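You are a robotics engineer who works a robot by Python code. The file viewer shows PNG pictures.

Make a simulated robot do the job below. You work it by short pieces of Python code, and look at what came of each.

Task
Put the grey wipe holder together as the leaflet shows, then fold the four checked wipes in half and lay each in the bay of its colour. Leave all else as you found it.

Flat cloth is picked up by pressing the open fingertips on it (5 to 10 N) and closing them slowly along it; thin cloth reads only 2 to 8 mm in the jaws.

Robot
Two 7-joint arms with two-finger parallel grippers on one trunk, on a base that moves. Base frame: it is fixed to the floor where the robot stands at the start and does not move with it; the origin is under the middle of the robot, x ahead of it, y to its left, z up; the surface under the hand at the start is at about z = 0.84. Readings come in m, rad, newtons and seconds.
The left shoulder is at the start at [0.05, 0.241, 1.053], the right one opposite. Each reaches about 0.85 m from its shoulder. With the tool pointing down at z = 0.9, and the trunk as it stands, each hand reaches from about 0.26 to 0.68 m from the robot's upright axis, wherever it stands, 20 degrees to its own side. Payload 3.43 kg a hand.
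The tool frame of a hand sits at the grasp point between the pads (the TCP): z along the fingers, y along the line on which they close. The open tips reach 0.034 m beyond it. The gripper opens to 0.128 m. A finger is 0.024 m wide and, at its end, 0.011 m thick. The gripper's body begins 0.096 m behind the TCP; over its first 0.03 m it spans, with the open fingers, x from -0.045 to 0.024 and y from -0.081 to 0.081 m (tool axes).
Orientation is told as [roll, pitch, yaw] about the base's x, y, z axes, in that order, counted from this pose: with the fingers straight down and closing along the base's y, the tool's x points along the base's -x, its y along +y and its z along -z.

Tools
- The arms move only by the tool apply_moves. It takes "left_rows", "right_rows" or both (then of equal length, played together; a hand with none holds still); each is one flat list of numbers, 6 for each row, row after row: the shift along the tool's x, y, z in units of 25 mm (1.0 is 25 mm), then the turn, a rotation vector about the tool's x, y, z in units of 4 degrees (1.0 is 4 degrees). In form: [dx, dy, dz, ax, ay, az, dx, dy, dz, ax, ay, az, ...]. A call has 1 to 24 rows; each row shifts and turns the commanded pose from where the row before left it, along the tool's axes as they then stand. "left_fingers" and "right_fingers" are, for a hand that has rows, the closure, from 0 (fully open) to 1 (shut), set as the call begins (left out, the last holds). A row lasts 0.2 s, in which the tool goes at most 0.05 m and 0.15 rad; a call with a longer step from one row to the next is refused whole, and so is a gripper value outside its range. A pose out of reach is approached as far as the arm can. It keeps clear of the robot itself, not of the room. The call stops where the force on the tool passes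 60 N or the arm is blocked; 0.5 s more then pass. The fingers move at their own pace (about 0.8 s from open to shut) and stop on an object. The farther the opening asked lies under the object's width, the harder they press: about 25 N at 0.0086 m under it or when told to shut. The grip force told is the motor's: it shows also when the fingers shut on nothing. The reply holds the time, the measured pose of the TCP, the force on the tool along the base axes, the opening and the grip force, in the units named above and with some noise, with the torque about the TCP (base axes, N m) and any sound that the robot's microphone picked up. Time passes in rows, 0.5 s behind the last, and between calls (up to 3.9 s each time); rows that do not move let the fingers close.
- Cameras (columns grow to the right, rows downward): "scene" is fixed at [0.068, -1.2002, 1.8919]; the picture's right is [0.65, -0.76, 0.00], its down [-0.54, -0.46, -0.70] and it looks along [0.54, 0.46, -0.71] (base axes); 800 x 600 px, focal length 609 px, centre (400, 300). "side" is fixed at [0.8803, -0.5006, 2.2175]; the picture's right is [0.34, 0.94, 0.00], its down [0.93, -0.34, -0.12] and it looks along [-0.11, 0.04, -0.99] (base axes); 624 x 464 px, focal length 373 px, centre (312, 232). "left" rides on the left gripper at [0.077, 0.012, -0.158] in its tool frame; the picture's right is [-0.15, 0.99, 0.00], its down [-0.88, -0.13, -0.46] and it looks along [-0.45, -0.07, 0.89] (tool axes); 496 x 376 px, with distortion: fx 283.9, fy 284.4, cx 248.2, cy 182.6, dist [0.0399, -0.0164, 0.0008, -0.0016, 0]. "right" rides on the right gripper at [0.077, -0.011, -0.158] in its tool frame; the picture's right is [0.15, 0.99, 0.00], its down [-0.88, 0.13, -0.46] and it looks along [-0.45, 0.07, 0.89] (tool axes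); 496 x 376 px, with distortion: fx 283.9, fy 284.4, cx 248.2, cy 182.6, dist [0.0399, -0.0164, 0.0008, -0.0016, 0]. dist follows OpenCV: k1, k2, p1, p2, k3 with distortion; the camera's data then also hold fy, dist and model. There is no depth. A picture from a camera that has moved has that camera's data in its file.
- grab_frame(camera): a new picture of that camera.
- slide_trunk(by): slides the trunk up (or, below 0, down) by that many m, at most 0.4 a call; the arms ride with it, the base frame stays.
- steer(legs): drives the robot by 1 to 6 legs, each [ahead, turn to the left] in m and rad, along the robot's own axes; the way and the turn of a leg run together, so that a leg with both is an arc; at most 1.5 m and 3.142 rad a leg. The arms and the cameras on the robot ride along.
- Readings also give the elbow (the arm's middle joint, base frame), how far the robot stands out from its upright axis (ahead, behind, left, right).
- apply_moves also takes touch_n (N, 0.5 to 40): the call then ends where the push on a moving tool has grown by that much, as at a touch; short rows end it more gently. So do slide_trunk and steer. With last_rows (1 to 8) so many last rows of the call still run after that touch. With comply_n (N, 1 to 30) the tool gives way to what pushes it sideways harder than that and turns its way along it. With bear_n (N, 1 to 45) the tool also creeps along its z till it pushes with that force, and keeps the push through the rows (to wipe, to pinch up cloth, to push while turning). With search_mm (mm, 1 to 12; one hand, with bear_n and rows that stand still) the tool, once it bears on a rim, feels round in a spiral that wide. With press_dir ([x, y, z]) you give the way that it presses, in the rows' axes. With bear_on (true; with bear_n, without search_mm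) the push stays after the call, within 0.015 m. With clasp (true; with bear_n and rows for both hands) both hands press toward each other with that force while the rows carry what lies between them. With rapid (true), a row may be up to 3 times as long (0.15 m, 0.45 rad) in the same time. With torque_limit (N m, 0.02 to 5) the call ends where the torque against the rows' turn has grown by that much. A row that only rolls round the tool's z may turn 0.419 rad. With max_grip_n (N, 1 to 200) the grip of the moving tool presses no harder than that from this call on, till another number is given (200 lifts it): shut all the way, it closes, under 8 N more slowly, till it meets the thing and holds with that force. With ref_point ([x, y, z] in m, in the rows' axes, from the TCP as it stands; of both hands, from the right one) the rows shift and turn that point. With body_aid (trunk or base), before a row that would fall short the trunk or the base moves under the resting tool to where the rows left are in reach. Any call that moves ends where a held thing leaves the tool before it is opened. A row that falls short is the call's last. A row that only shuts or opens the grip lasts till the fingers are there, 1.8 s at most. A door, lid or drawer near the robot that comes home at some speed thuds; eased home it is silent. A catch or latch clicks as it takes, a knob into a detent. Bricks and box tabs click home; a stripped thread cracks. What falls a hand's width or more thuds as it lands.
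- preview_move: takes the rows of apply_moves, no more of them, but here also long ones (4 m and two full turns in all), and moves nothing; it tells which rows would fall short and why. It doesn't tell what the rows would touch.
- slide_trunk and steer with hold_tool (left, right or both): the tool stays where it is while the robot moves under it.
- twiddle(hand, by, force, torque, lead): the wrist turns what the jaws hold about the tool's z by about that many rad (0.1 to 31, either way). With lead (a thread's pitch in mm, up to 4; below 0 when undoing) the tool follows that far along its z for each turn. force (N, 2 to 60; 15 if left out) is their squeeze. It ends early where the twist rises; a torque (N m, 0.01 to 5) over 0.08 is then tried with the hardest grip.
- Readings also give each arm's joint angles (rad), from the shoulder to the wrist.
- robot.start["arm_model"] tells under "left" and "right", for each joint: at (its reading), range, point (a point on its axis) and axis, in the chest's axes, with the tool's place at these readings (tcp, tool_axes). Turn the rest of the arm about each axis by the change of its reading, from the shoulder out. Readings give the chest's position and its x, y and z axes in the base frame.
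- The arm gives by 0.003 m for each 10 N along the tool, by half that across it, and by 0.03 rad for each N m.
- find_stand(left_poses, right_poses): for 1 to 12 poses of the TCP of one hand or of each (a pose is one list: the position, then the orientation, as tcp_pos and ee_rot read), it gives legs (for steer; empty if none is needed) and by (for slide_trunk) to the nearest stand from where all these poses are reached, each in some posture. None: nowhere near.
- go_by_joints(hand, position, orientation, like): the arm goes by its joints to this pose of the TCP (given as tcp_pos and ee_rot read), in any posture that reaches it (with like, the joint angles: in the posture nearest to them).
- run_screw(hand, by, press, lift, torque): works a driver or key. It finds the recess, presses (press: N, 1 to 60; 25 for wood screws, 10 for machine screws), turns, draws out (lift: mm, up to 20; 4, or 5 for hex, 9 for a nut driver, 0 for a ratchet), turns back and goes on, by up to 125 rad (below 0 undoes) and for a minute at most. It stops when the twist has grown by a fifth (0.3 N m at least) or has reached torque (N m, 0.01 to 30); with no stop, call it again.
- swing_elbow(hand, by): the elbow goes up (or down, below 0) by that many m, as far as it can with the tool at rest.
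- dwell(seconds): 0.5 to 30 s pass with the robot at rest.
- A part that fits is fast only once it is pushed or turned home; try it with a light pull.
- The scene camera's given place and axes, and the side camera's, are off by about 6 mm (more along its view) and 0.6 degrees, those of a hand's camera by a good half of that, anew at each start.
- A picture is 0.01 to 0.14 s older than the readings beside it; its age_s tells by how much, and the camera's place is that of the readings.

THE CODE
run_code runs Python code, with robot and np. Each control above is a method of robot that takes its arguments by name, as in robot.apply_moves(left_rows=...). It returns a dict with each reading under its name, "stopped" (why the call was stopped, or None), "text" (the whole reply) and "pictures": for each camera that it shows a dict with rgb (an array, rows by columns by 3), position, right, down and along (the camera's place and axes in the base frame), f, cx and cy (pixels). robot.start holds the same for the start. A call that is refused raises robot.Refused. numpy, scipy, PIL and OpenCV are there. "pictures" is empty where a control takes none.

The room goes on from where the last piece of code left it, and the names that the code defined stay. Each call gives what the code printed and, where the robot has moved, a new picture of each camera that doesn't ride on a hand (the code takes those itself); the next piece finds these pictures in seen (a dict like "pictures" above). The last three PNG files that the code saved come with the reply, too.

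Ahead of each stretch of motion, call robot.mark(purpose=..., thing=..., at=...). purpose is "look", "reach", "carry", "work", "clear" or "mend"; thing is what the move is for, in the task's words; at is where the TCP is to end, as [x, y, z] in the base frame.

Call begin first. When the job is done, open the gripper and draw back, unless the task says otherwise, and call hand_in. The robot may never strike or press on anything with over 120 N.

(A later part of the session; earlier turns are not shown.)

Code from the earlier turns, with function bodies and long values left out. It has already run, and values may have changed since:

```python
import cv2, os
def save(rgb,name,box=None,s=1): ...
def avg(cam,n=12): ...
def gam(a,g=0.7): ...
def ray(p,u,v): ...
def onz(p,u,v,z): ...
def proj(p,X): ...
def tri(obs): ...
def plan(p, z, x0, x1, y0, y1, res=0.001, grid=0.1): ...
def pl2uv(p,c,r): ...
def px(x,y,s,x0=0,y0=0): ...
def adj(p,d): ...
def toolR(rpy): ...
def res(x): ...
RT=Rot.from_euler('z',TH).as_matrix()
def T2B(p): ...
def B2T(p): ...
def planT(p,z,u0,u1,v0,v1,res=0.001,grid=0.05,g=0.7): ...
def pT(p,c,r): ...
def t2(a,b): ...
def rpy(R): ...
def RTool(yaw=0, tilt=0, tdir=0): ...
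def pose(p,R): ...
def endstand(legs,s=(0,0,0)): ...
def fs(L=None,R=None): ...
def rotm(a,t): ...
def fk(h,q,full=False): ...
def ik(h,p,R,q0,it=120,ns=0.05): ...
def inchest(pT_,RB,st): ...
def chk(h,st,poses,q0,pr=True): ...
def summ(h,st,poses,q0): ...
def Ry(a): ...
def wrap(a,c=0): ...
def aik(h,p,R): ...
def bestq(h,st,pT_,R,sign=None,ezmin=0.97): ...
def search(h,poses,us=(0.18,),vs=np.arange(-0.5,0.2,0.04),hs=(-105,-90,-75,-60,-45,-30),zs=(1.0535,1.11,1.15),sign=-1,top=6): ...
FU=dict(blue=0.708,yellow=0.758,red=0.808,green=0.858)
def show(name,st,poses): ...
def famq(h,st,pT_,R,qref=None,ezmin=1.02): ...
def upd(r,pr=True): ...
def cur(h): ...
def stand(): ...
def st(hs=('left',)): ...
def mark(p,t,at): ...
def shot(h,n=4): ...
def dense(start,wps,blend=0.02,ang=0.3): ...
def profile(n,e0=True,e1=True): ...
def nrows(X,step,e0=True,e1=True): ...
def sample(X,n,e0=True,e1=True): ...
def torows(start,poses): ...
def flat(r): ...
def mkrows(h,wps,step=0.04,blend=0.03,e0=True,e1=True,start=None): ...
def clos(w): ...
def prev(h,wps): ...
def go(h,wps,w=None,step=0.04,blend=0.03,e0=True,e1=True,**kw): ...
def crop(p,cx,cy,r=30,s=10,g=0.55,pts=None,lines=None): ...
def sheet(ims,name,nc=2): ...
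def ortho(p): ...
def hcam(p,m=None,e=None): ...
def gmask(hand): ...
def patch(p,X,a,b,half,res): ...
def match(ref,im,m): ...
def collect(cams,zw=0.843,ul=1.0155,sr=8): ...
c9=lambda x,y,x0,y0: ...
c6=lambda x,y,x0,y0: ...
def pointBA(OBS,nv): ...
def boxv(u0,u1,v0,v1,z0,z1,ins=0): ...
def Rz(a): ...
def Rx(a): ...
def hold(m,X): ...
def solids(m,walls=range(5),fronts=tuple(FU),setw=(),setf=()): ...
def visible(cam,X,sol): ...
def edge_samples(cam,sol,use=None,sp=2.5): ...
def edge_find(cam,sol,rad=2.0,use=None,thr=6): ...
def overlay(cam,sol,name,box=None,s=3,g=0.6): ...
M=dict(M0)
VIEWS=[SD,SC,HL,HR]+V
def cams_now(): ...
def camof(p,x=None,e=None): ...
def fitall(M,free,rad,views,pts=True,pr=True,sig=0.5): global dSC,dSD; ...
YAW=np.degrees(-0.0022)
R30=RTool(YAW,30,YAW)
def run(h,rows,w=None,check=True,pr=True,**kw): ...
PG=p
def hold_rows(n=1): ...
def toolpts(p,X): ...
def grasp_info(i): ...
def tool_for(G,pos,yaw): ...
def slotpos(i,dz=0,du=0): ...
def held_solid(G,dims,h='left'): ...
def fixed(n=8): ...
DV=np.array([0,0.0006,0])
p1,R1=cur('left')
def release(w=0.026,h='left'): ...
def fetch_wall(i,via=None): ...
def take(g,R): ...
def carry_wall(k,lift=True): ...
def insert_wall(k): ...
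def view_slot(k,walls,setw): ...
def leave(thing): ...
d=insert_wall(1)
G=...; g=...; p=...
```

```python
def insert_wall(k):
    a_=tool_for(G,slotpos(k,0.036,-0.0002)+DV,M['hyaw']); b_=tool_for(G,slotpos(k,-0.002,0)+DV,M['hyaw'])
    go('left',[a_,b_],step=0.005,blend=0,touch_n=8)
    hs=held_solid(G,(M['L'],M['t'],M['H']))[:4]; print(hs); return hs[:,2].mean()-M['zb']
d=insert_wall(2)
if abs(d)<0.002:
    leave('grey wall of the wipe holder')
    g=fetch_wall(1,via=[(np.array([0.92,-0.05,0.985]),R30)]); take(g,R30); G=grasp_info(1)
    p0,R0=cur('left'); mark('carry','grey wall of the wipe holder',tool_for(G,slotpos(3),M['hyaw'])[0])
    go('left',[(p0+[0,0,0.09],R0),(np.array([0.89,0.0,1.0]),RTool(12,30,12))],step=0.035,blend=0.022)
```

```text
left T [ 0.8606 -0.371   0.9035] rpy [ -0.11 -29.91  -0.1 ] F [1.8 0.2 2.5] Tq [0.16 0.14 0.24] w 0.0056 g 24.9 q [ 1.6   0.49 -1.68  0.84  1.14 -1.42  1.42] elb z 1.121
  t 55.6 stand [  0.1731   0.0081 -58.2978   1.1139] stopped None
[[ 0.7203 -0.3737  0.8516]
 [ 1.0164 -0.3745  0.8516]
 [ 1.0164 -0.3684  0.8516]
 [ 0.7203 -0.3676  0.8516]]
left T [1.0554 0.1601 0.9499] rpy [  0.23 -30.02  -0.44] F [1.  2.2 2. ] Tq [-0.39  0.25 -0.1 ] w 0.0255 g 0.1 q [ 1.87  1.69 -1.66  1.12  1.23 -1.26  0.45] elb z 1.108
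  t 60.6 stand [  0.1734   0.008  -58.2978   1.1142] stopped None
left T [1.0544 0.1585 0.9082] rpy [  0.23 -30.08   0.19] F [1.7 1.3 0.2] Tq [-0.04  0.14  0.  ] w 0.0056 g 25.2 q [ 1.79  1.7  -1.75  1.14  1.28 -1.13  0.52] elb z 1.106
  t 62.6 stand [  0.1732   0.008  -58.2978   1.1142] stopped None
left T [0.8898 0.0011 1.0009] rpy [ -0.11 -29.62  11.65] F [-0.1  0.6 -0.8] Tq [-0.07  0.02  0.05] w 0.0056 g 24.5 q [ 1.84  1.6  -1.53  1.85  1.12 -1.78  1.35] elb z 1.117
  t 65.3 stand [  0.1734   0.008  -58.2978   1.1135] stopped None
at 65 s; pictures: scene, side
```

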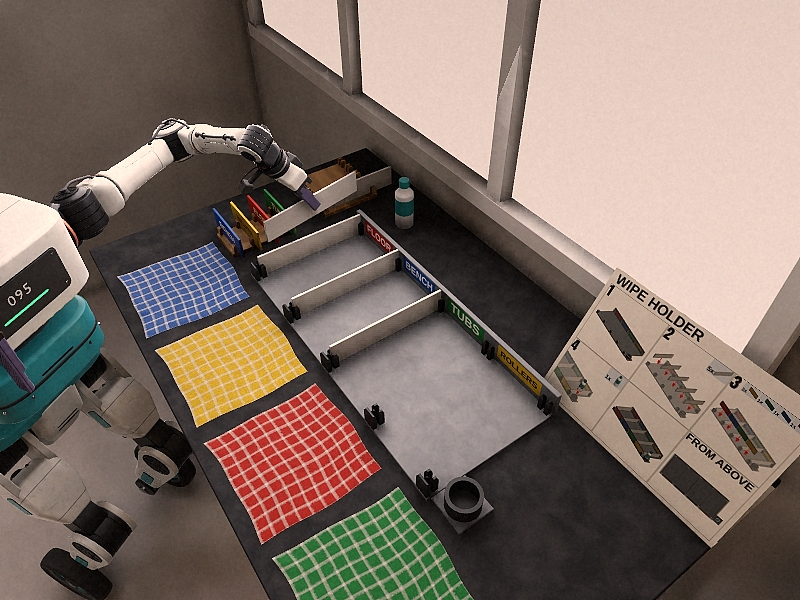

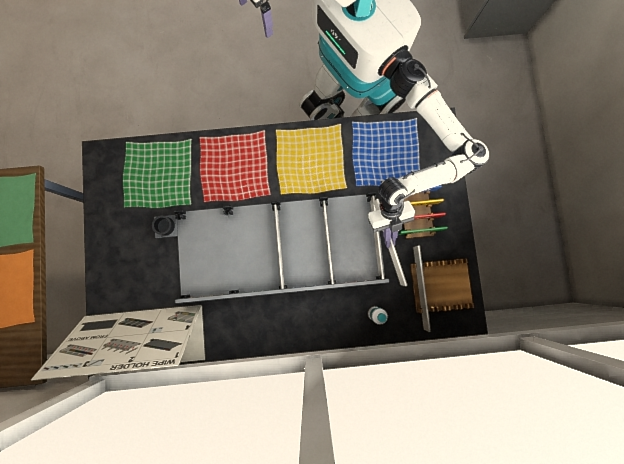

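```python
def drive(legs,hs=('left',),**kw):
    r=upd(robot.steer(legs=[[float(a),float(b)] for a,b in legs],**kw),False)
    ex=[l for l in r['text'].split('\n') if not any(l.startswith(k) for k in('time_s','left_','right_','trunk travel','robot x','stands out','chest','left joints','right joints'))]
    if ex: print('  >>',ex)
    st(hs); return r
r=drive([[0.015,np.radians(-31.2)],[0.075,0]])
if not r['stopped']:
    carry_wall(3,lift=False); p=view_slot(3,range(1),[0,1,2])
```

```text
left T [ 0.7887 -0.4556  1.0003] rpy [ -0.4  -29.91 -19.24] F [ 1.9  2.5 -0.1] Tq [-0.43  0.29 -0.09] w 0.0056 g 25.1 q [ 1.83  1.61 -1.53  1.86  1.12 -1.78  1.35] elb z 1.117
  t 68.1 stand [  0.1784  -0.0806 -89.3359   1.1135] stopped None
left T [ 0.8588 -0.5475  0.9513] rpy [  0.23 -30.08  -0.5 ] F [ 0.1 -0.5 -0.1] Tq [0.   0.   0.09] w 0.0056 g 25.2 q [ 1.66  1.22 -1.56  1.18  1.04 -1.63  1.47] elb z 1.125
  t 69.7 stand [  0.1784  -0.0808 -89.3359   1.1135] stopped None
[[ 0.7187 -0.5494  0.8987]
 [ 1.0148 -0.5514  0.8987]
 [ 1.0148 -0.5453  0.8987]
 [ 0.7187 -0.5433  0.8987]] slot [ 0.8684 -0.5479  0.8515]
at 70 s; pictures: scene, side, a.png, c.png
```

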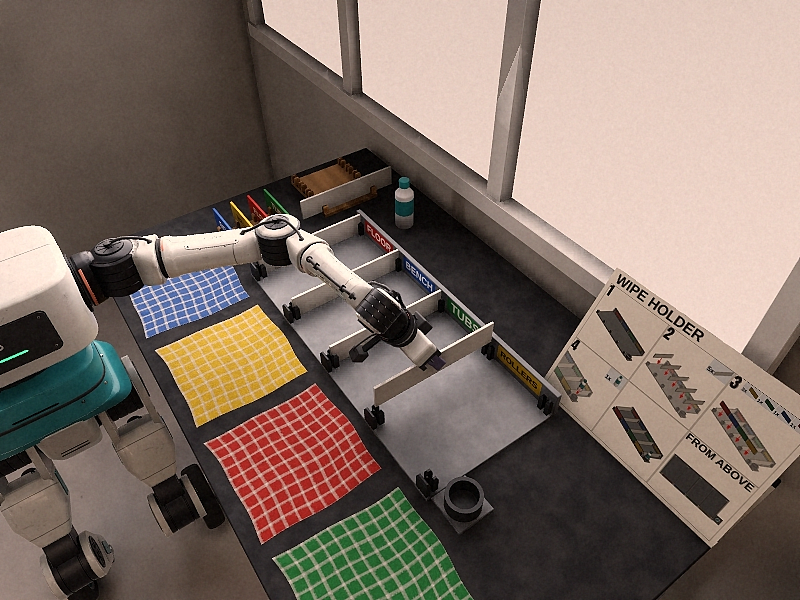

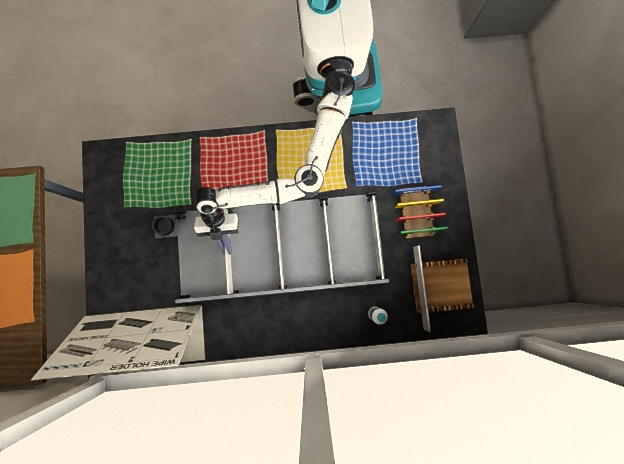

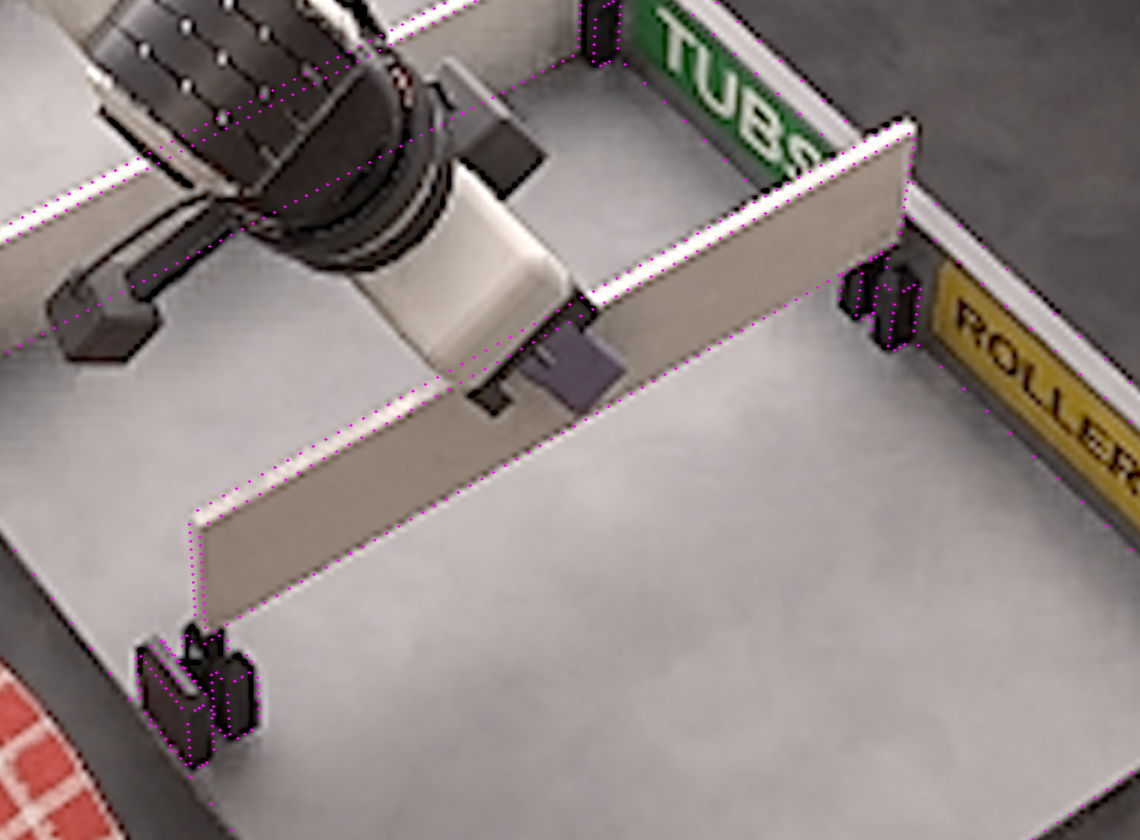

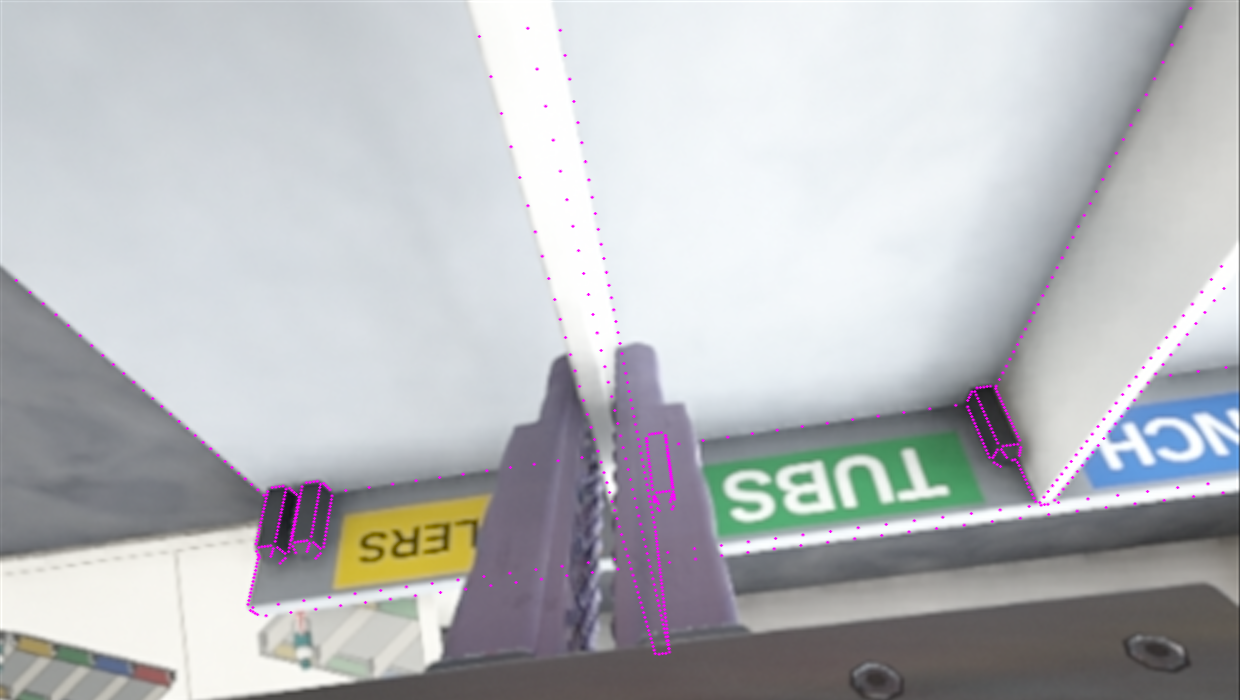

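```python
d=insert_wall(3)
if abs(d)<0.002:
    leave('grey wall of the wipe holder')
    g=fetch_wall(0,via=[(np.array([0.97,-0.12,0.985]),R30)]); take(g,R30); G=grasp_info(0)
    p0,R0=cur('left')
    WP=[(p0+[0,0,0.08],R0),(np.array([0.985,0.02,1.05]),R0),(np.array([0.945,-0.10,1.045]),R0),(np.array([0.88,-0.42,1.0]),R0),(np.array([0.865,-0.56,0.99]),R0)]
    prev('left',WP)
```

```text
left T [ 0.8609 -0.5474  0.9042] rpy [  0.11 -30.08  -0.04] F [ 2.  -0.4  4.2] Tq [0.07 0.1  0.01] w 0.0056 g 24.5 q [ 1.59  1.22 -1.62  1.18  1.06 -1.52  1.53] elb z 1.115
  t 72.5 stand [  0.1781  -0.0805 -89.3359   1.1136] stopped None
[[ 0.7207 -0.5503  0.8516]
 [ 1.0168 -0.5503  0.8516]
 [ 1.0168 -0.5442  0.8516]
 [ 0.7207 -0.5443  0.8516]]
left T [1.0544 0.1174 0.9421] rpy [ -0.29 -30.19  -0.16] F [ 1.   0.8 -1. ] Tq [-0.16 -0.09 -0.06] w 0.0255 g 0.0 q [ 1.78  2.38 -1.22  0.85  1.15 -1.3  -0.06] elb z 1.078
  t 78.6 stand [  0.1783  -0.0807 -89.3359   1.115 ] stopped None
left T [1.0541 0.117  0.9077] rpy [  0.11 -29.79  -0.1 ] F [0.7 1.5 1.1] Tq [-0.18 -0.06 -0.04] w 0.0056 g 24.7 q [ 1.86  2.39 -1.29  0.85  1.12 -1.26 -0.06] elb z 1.06
  t 80.1 stand [  0.1782  -0.0808 -89.3359   1.115 ] stopped None
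every row is in reach
at 80 s; pictures: scene, side
```

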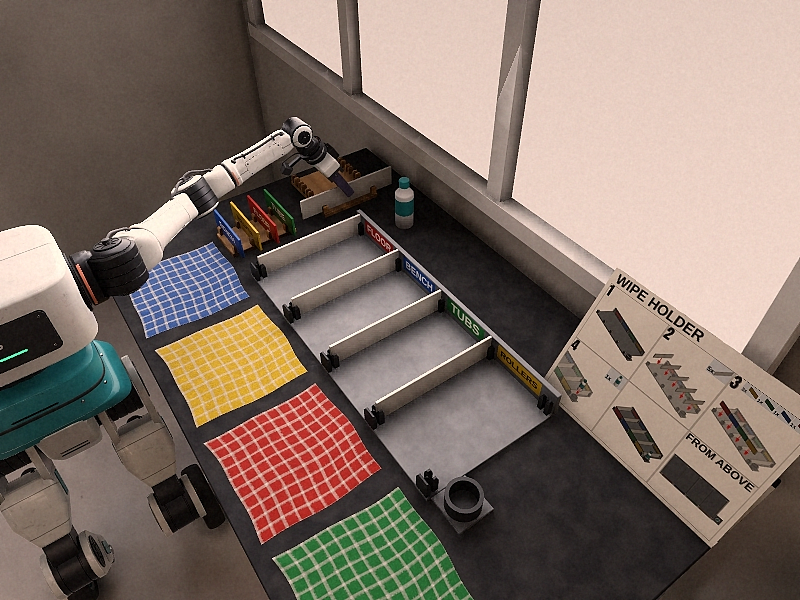

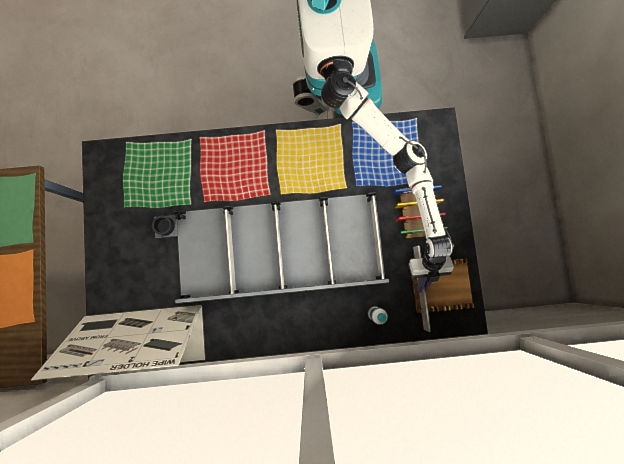

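```python
mark('carry','grey wall of the wipe holder',tool_for(G,slotpos(4),M['hyaw'])[0])
go('left',WP,step=0.04,blend=0.025)
r=drive([[0.122,0]])
if not r['stopped']:
    carry_wall(4,lift=False); p=view_slot(4,[],[0,1,2,3])
```

```text
left T [ 0.867  -0.5603  0.9923] rpy [  0.11 -29.91   0.07] F [ 0.6 -0.7 -1.4] Tq [0.16 0.09 0.01] w 0.0056 g 25.1 q [ 1.58  1.13 -1.27  1.03  0.88 -1.74  1.33] elb z 1.121
  t 85.0 stand [  0.1784  -0.0808 -89.3359   1.1138] stopped None
left T [ 0.8668 -0.6787  0.9919] rpy [  0.11 -29.79  -0.16] F [-0.4  0.9 -1.7] Tq [-0.25 -0.15 -0.07] w 0.0056 g 24.5 q [ 1.58  1.13 -1.27  1.03  0.89 -1.74  1.33] elb z 1.121
  t 86.5 stand [  0.1796  -0.1974 -89.5305   1.1138] stopped None
left T [ 0.8583 -0.7217  0.9513] rpy [  0.11 -29.91  -0.16] F [-0.7 -0.9  0.1] Tq [ 0.14 -0.01  0.08] w 0.0056 g 24.8 q [ 1.51  0.97 -1.26  0.82  0.85 -1.63  1.33] elb z 1.109
  t 88.4 stand [  0.1796  -0.1977 -89.5305   1.1138] stopped None
[[ 0.7188 -0.7244  0.8989]
 [ 1.0149 -0.7249  0.8995]
 [ 1.0149 -0.7189  0.8995]
 [ 0.7188 -0.7183  0.8989]] slot [ 0.868  -0.7237  0.8515]
at 88 s; pictures: scene, side, a.png, c.png
```

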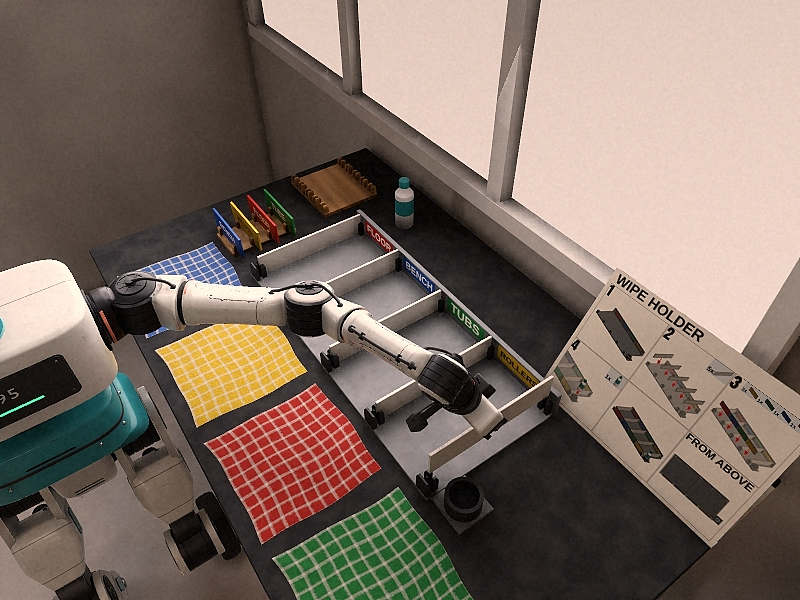

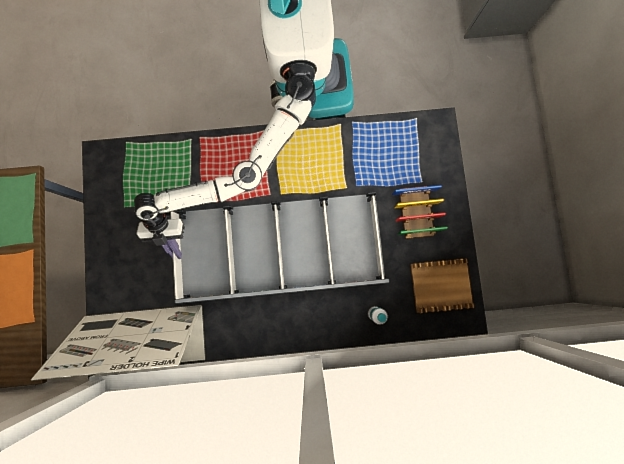

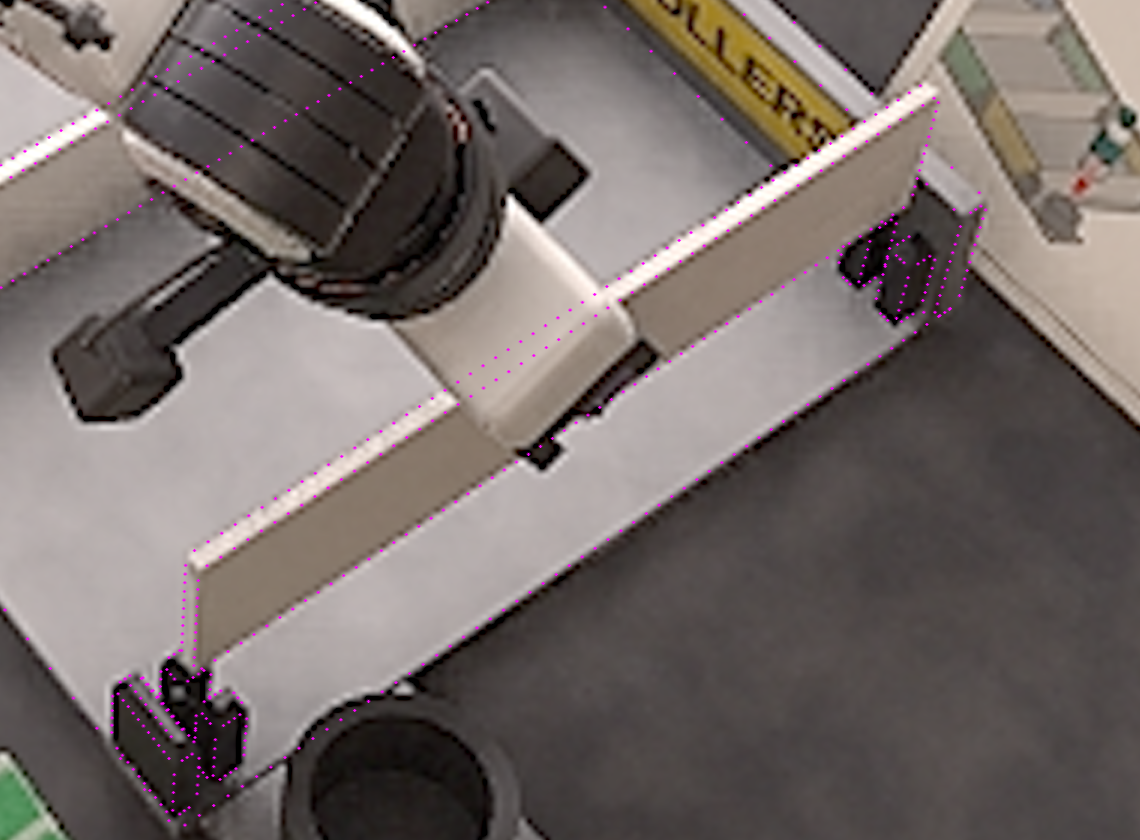

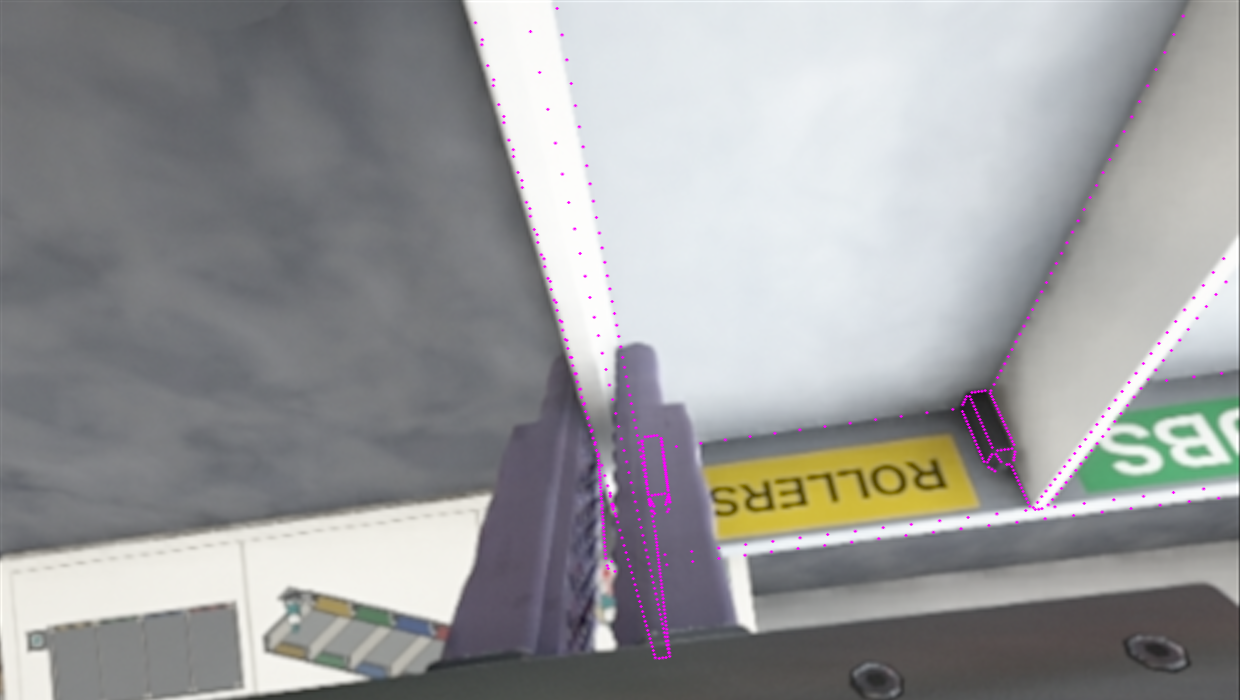

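```python
d=insert_wall(4)
if abs(d)<0.002:
    leave('grey wall of the wipe holder')
    p1,R1=cur('left')
    mark('reach','red front of the wipe holder',[M['fured'],M['fvred'],0.912])
    go('left',[(p1+[0,0,0.06],R1),(np.array([0.81,-0.62,0.99]),RTool(-55,10,-20))],w=0.03,step=0.035,blend=0.02)
    p=shot('left'); PC=p; overlay(camof(p,e=np.zeros(6)),solids(M,walls=[],setw=range(5)),'a.png',(0,0,496,280),2.8)
```

```text
left T [ 0.8591 -0.7238  0.9037] rpy [  0.   -29.91  -0.04] F [-1.2  1.   3.1] Tq [-0.02 -0.47  0.03] w 0.0056 g 24.9 q [ 1.41  0.97 -1.24  0.82  0.86 -1.54  1.37] elb z 1.089
  t 91.1 stand [  0.1792  -0.1974 -89.5305   1.1139] stopped None
[[ 0.7195 -0.7267  0.8513]
 [ 1.0156 -0.7269  0.8519]
 [ 1.0156 -0.7209  0.8519]
 [ 0.7195 -0.7207  0.8513]]
left T [ 0.81   -0.6184  0.9885] rpy [  5.5   -8.19 -55.56] F [0.4 0.3 0. ] Tq [-0.08 -0.06  0.06] w 0.0295 g 0.1 q [ 1.48  1.36 -1.09  1.28  1.28 -1.86  0.44] elb z 1.115
  t 95.7 stand [  0.1795  -0.1977 -89.5305   1.1138] stopped None
at 96 s; pictures: scene, side, a.png
```

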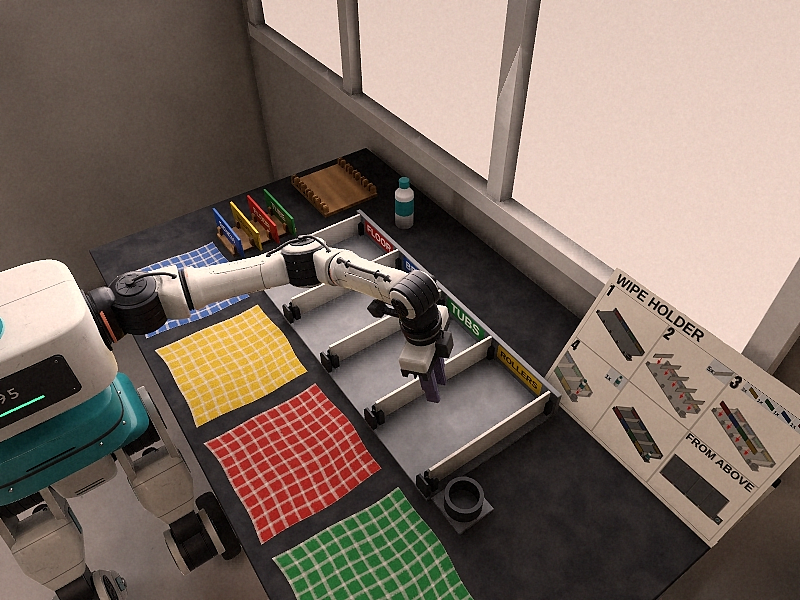

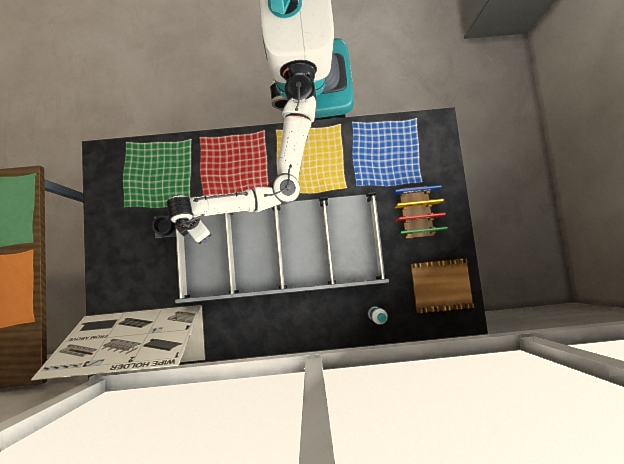

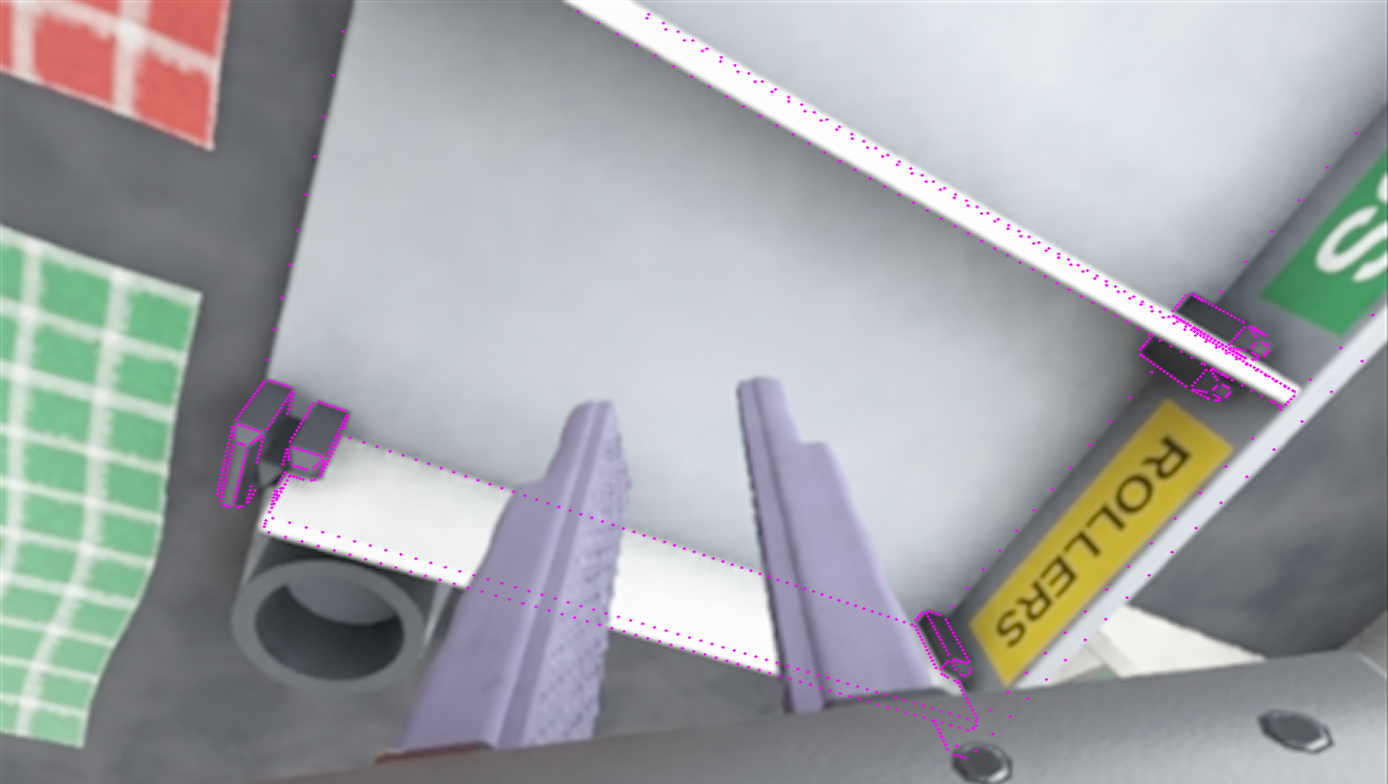

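```python
def prerot(p,R,dh,adv=(0,0)):
    # pose before a base turn by dh (deg) about the present axis that ends at (p,R)
    s_=stand(); c=np.array([s_[0],s_[1],0]); Q=Rz(np.radians(-dh))
    return c+Q@(np.array(p)-c-np.r_[adv,0]), Q@R
RF=RTool(-90+YAW,0)
dh=44.5
go('left',[prerot([M['fured'],M['fvred']-0.01,0.985],RF,dh)],step=0.04)
drive([[0,np.radians(dh)]])
def gmask2(w):
    m=np.full((376,496),255,np.uint8)
    cv2.fillPoly(m,[np.array([(0,280),(496,226),(496,376),(0,376)],np.int32)],0)
    cv2.fillPoly(m,[np.array([(135,272),(170,175),(200,136),(280,128),(303,152),(345,245)],np.int32)],0)
    return m
PC['mask']=gmask2(0.03); PC['state']=dict(walls=[],setw=range(5)); PC['e']=np.zeros(6)
p=shot('left'); p['mask']=gmask2(0.03); p['state']=dict(walls=[],setw=range(5)); p['e']=np.zeros(6); PF=p
overlay(camof(p),solids(M,**p['state']),'a.png',(0,0,496,280),2.8);
```

```text
left T [ 0.8613 -0.4052  0.9845] rpy [   0.17    0.11 -134.52] F [ 0.4 -0.9  0.1] Tq [ 0.17 -0.04  0.09] w 0.0295 g 0.0 q [ 1.36  1.94 -1.12  1.47  1.62 -1.84 -1.23] elb z 1.14
  t 98.8 stand [  0.1795  -0.1977 -89.5305   1.1123] stopped None
left T [0.8139 0.126  0.9839] rpy [  0.29   0.11 -90.51] F [ 1.1  0.7 -0.8] Tq [-0.1   0.15  0.08] w 0.0295 g 0.0 q [ 1.36  1.94 -1.12  1.47  1.62 -1.83 -1.23] elb z 1.14
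  t 101.3 stand [  0.1794  -0.1977 -45.5646   1.1124] stopped None
at 101 s; pictures: scene, side, a.png
```

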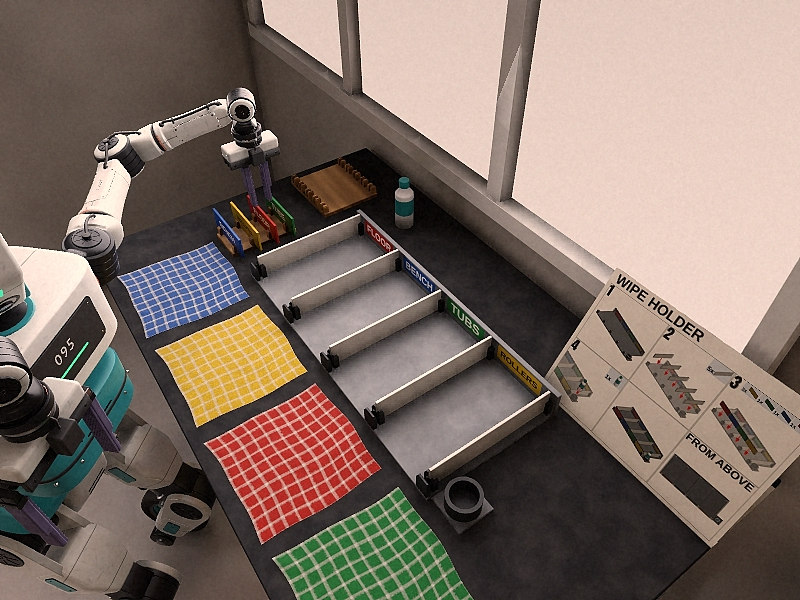

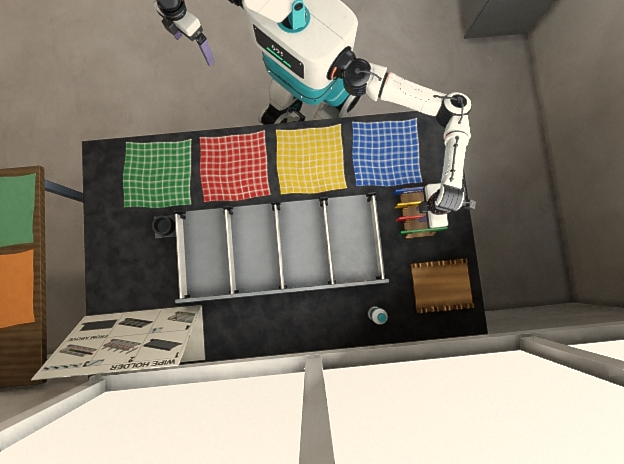

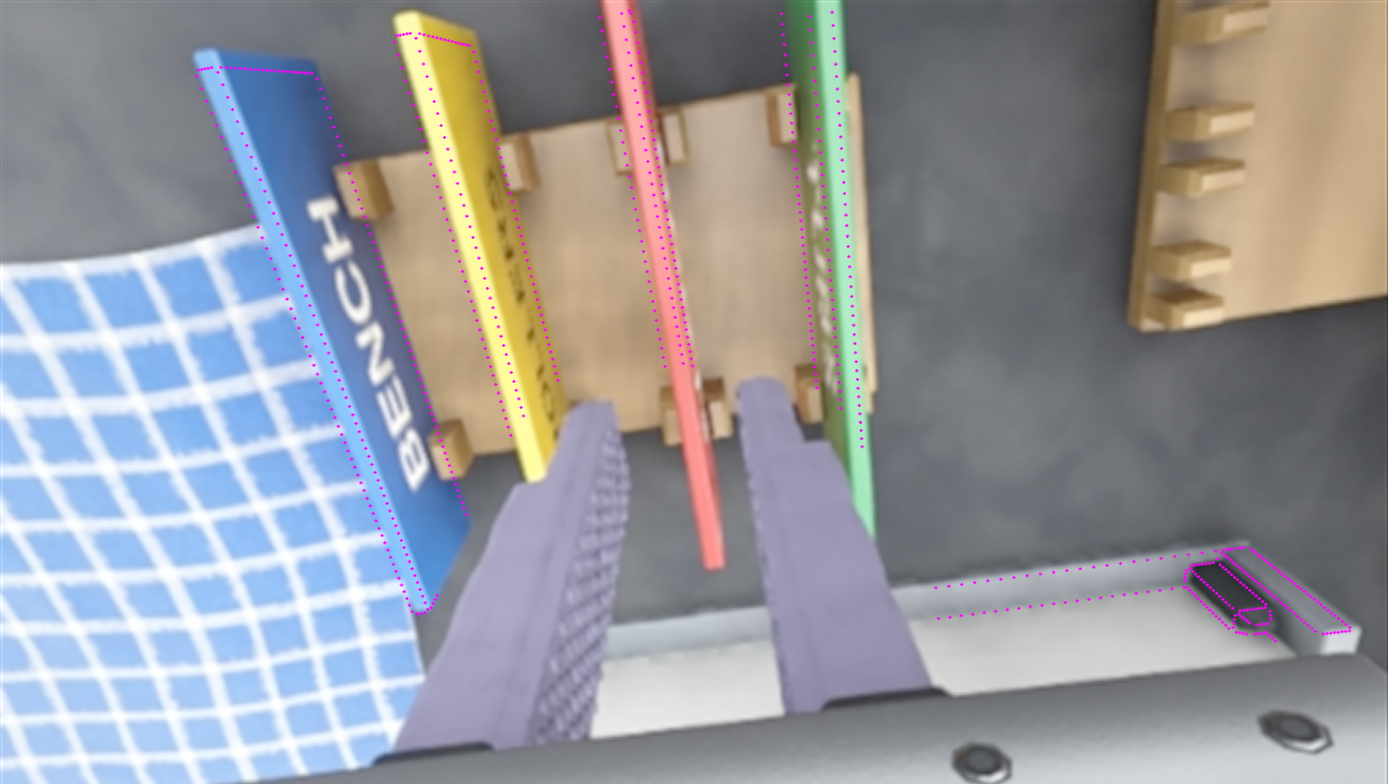

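```python
_ef=edge_find
def edge_find(cam,sol,rad=2.0,use=None,thr=6): return _ef(cam,sol,rad,use or (lambda n: not n.startswith('set')),thr)
def adopt(p,w=None,**state):
    p['mask']=gmask2(0.03) if w is None else gmask(p['hand']); p['state']=state; p['e']=np.zeros(6); VIEWS.append(p); return len(VIEWS)-1
VIEWS+= [PC,PF]
PG['mask']=gmask2(0.03);PG['state']={};PG['e']=np.zeros(6);VIEWS.append(PG)
M['Lf']=0.166; M['tf']=0.006
for c in FU: M['fv'+c]+=0.0018
Mold=dict(M)
free=[k for k in M if k!='o1']
VS=[0,1,4,5,6,7,8,9,10]
fitall(M,free,3.0,VS,pr=False); fitall(M,free,2.0,VS,pr=False); fitall(M,free,1.5,VS)
overlay(camof(PF),solids(M,**PF['state']),'a.png',(0,0,496,280),2.8);
```

```text
cost 237.5 5315 [(0, 382), (1, 670), (4, 83), (5, 430), (6, 839), (7, 1156), (8, 175), (9, 591), (10, 375)] zwipe 0.8443
[[ 0.0013 -0.0032  0.0024 -0.0007 -0.0064 -0.0029]
 [ 0.     -0.0039 -0.0006  0.0059  0.005   0.0016]
 [-0.004   0.0009  0.002  -0.0065 -0.0049  0.0006]
 [-0.0003 -0.0014 -0.0086  0.009  -0.0036 -0.0072]]
sd left [0.0005 0.0005 0.0012 0.0007 0.0008 0.0009]
[[-0.0001  0.     -0.0001  0.0002  0.0003 -0.0002]
 [ 0.     -0.      0.0002 -0.0005 -0.0002  0.0004]
 [ 0.      0.      0.     -0.0001 -0.      0.0004]
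 [ 0.0002  0.0003 -0.      0.0002 -0.      0.    ]
 [-0.0002  0.0001  0.0001  0.0003 -0.0003 -0.0005]
 [-0.     -0.      0.0003 -0.0003  0.0002  0.0002]
 [-0.0001 -0.0002 -0.0003  0.0001  0.0002 -0.0003]
 [-0.0003 -0.0001 -0.0001 -0.0002 -0.0001  0.0002]
 [ 0.0001 -0.      0.0001 -0.     -0.0003  0.0001]]
hu 0.7156(0.5), hv -0.0204(0.5), hyaw -0.0021(0.8), pitch 0.1759(0.1), zb 0.8512(1.3), hp 0.0335(0.1), hc 0.0063(0.1), ins 0.0027(0.1), pf -0.0125(0.2), end 0.0196(0.2), o0 -0.0115(0.1), ohw 0.0157(0.1), i0 0.0053(0.1), i1 0.0171(0.1), g 0.0083(0.1), pw 0.0096(0.1), b0 0.2931(0.3), uw 0.3053(0.3), tw 0.0114(0.3), zw 0.9101(1.2), L 0.2961(0.5), t 0.0060(0.1), H 0.0591(0.2), zr 0.8555(1.3), ryaw -0.0019(1.2), Lf 0.1649(0.4), tf 0.0055(0.1), Hf 0.0589(0.3), zf 0.8559(1.3), fyaw 0.0049(1.5), wu0 1.0637(0.7), wv0 0.1163(0.6), wl0 0.0005(4.4), wu1 1.0636(0.7), wv1 0.1583(0.6), wl1 0.0011(4.6), wu2 1.0637(0.7), wv2 0.2002(0.6), wl2 0.0017(3.2), wu3 1.0637(0.7), wv3 0.2421(0.6), wl3 -0.0014(3.2), wu4 1.0639(0.7), wv4 0.2842(0.6), wl4 0.0016(3.3), fublue 0.7128(0.5), fvblue 0.1433(0.5), fuyellow 0.7627(0.5), fvyellow 0.1436(0.5), fured 0.8128(0.5), fvred 0.1438(0.6), fugreen 0.8626(0.5), fvgreen 0.1443(0.6)
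at 101 s; pictures: a.png
```

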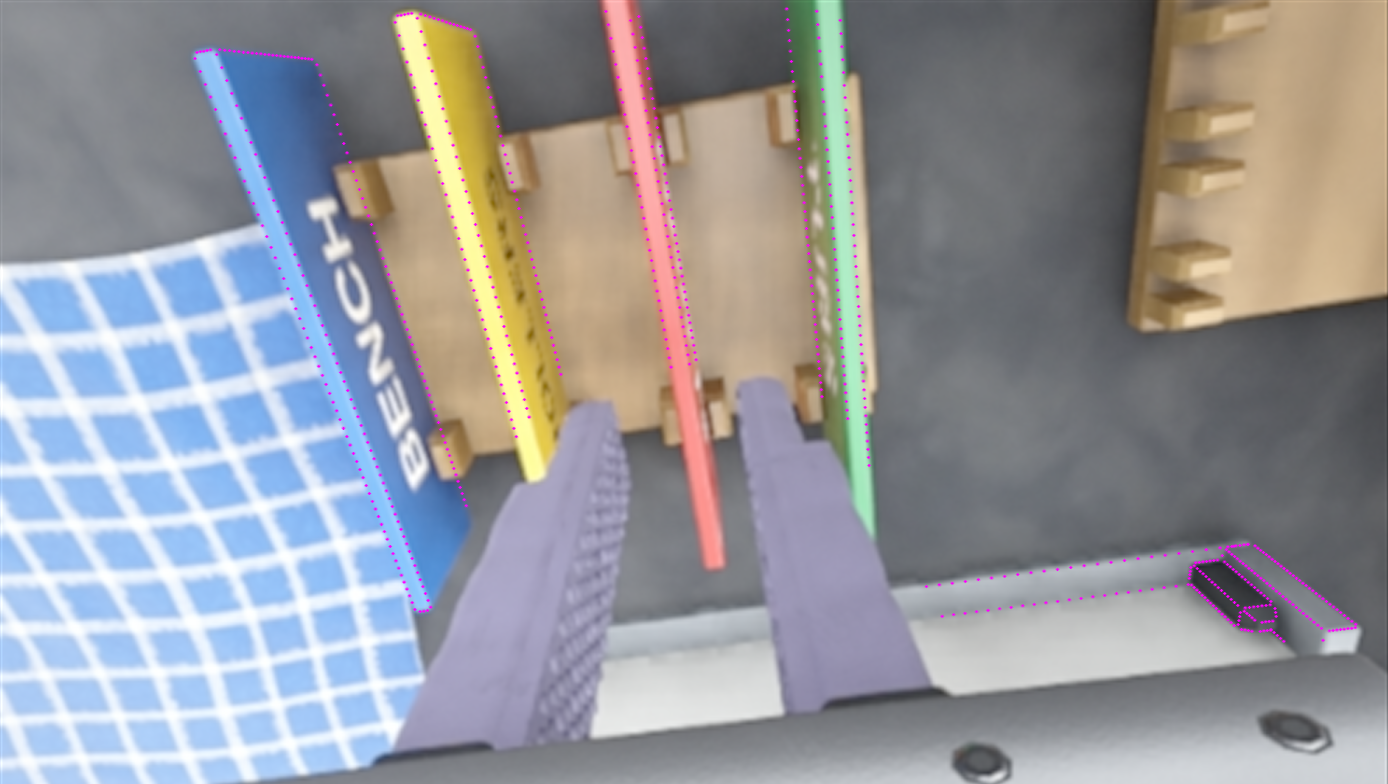

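```python
BAY=dict(red=0,blue=1,green=2,yellow=3)
RFg=RTool(-90+np.degrees(M['fyaw']),0)
FD=(M['tf'],M['Lf'],M['Hf'])
def fgrasp(c): return np.array([M['fu'+c]+0.0004,M['fv'+c],0.910])
def fgrasp_info(c):
    p,R=cur('left'); Rr=R.T@RT@Rz(M['fyaw']); x=np.array([0,np.sign(Rr[1,0]),0.]); y=Rr[:,1]-x*(Rr[:,1]@x); y/=np.linalg.norm(y); Rr=np.stack([x,y,np.cross(x,y)],1)
    t=R.T@T2B(np.array([M['fu'+c],M['fv'+c],M['zf']])-p); t[1]=0; return Rr,t
def fslot(k,dz=0): return hold(M,[0.0015+0.0003,-(k+.5)*M['pitch'],dz])
def carry_front(c,lift=True):
    k=BAY[c]; p0,R0=cur('left'); tgt=tool_for(G,fslot(k,0.048),M['hyaw']); up=tool_for(G,fslot(k,0.086),M['hyaw'])
    mark('carry',c+' front of the wipe holder',tool_for(G,fslot(k),M['hyaw'])[0])
    go('left',([(p0+[0,0,0.083],R0)] if lift else [])+[up,tgt],step=0.035,blend=0.02)
    print(held_solid(G,FD)[:4],'slot',fslot(k))
def view_front(k,fronts,setf):
    sol=solids(M,walls=[],fronts=fronts,setw=range(5),setf=setf); sol['held']=held_solid(G,FD)
    a,b=fixed(); c=proj(a,T2B(fslot(k,0.05))).round().astype(int); overlay(a,sol,'a.png',(c[0]-60,c[1]-60,c[0]+60,c[1]+60),7)
    p=shot('left'); overlay(camof(p,e=np.zeros(6)),sol,'c.png',(100,0,400,280),4); return p
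def insert_front(k):
    go('left',[tool_for(G,fslot(k,0.038),M['hyaw']),tool_for(G,fslot(k,-0.002),M['hyaw'])],step=0.005,blend=0,touch_n=8)
    hs=held_solid(G,FD)[:4]; print(hs); return hs[:,2].mean()-M['zb']
g=fgrasp('red'); mark('reach','red front of the wipe holder',g)
go('left',[(g+[0,0,0.042],RFg),(g,RFg)],step=0.02,blend=0.015,pr=False); run('left',hold_rows(1),w=0.0,check=False)
G=fgrasp_info('red'); print(G); carry_front('red'); p=view_front(0,('blue','yellow','green'),[])
```

```text
left T [0.8133 0.1445 0.9098] rpy [ -0.11  -0.17 -89.71] F [1.3 0.  0.6] Tq [-0.02  0.16 -0.01] w 0.0051 g 24.9 q [ 1.36  1.99 -1.37  1.48  1.66 -1.59 -1.27] elb z 1.139
  t 103.6 stand [  0.1796  -0.1976 -45.544    1.1124] stopped None
(array([[ 0.   ,  1.   , -0.003],
       [ 1.   ,  0.   ,  0.   ],
       [ 0.   , -0.003, -1.   ]]), array([-0.0005,  0.    ,  0.0539]))
left T [ 0.7168 -0.1083  0.9521] rpy [  0.23   0.11 -90.11] F [ 0.6  1.6 -0.1] Tq [-0.35 -0.02 -0.01] w 0.0051 g 24.8 q [ 1.12  1.69 -0.89  2.09  1.73 -1.74 -0.35] elb z 1.134
  t 106.6 stand [  0.1796  -0.1977 -45.544    1.1128] stopped None
[[ 0.7141 -0.1912  0.8978]
 [ 0.7196 -0.1912  0.8978]
 [ 0.7199 -0.0263  0.8986]
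 [ 0.7144 -0.0263  0.8986]] slot [ 0.7172 -0.1083  0.8512]
at 107 s; pictures: scene, side, a.png, c.png
```

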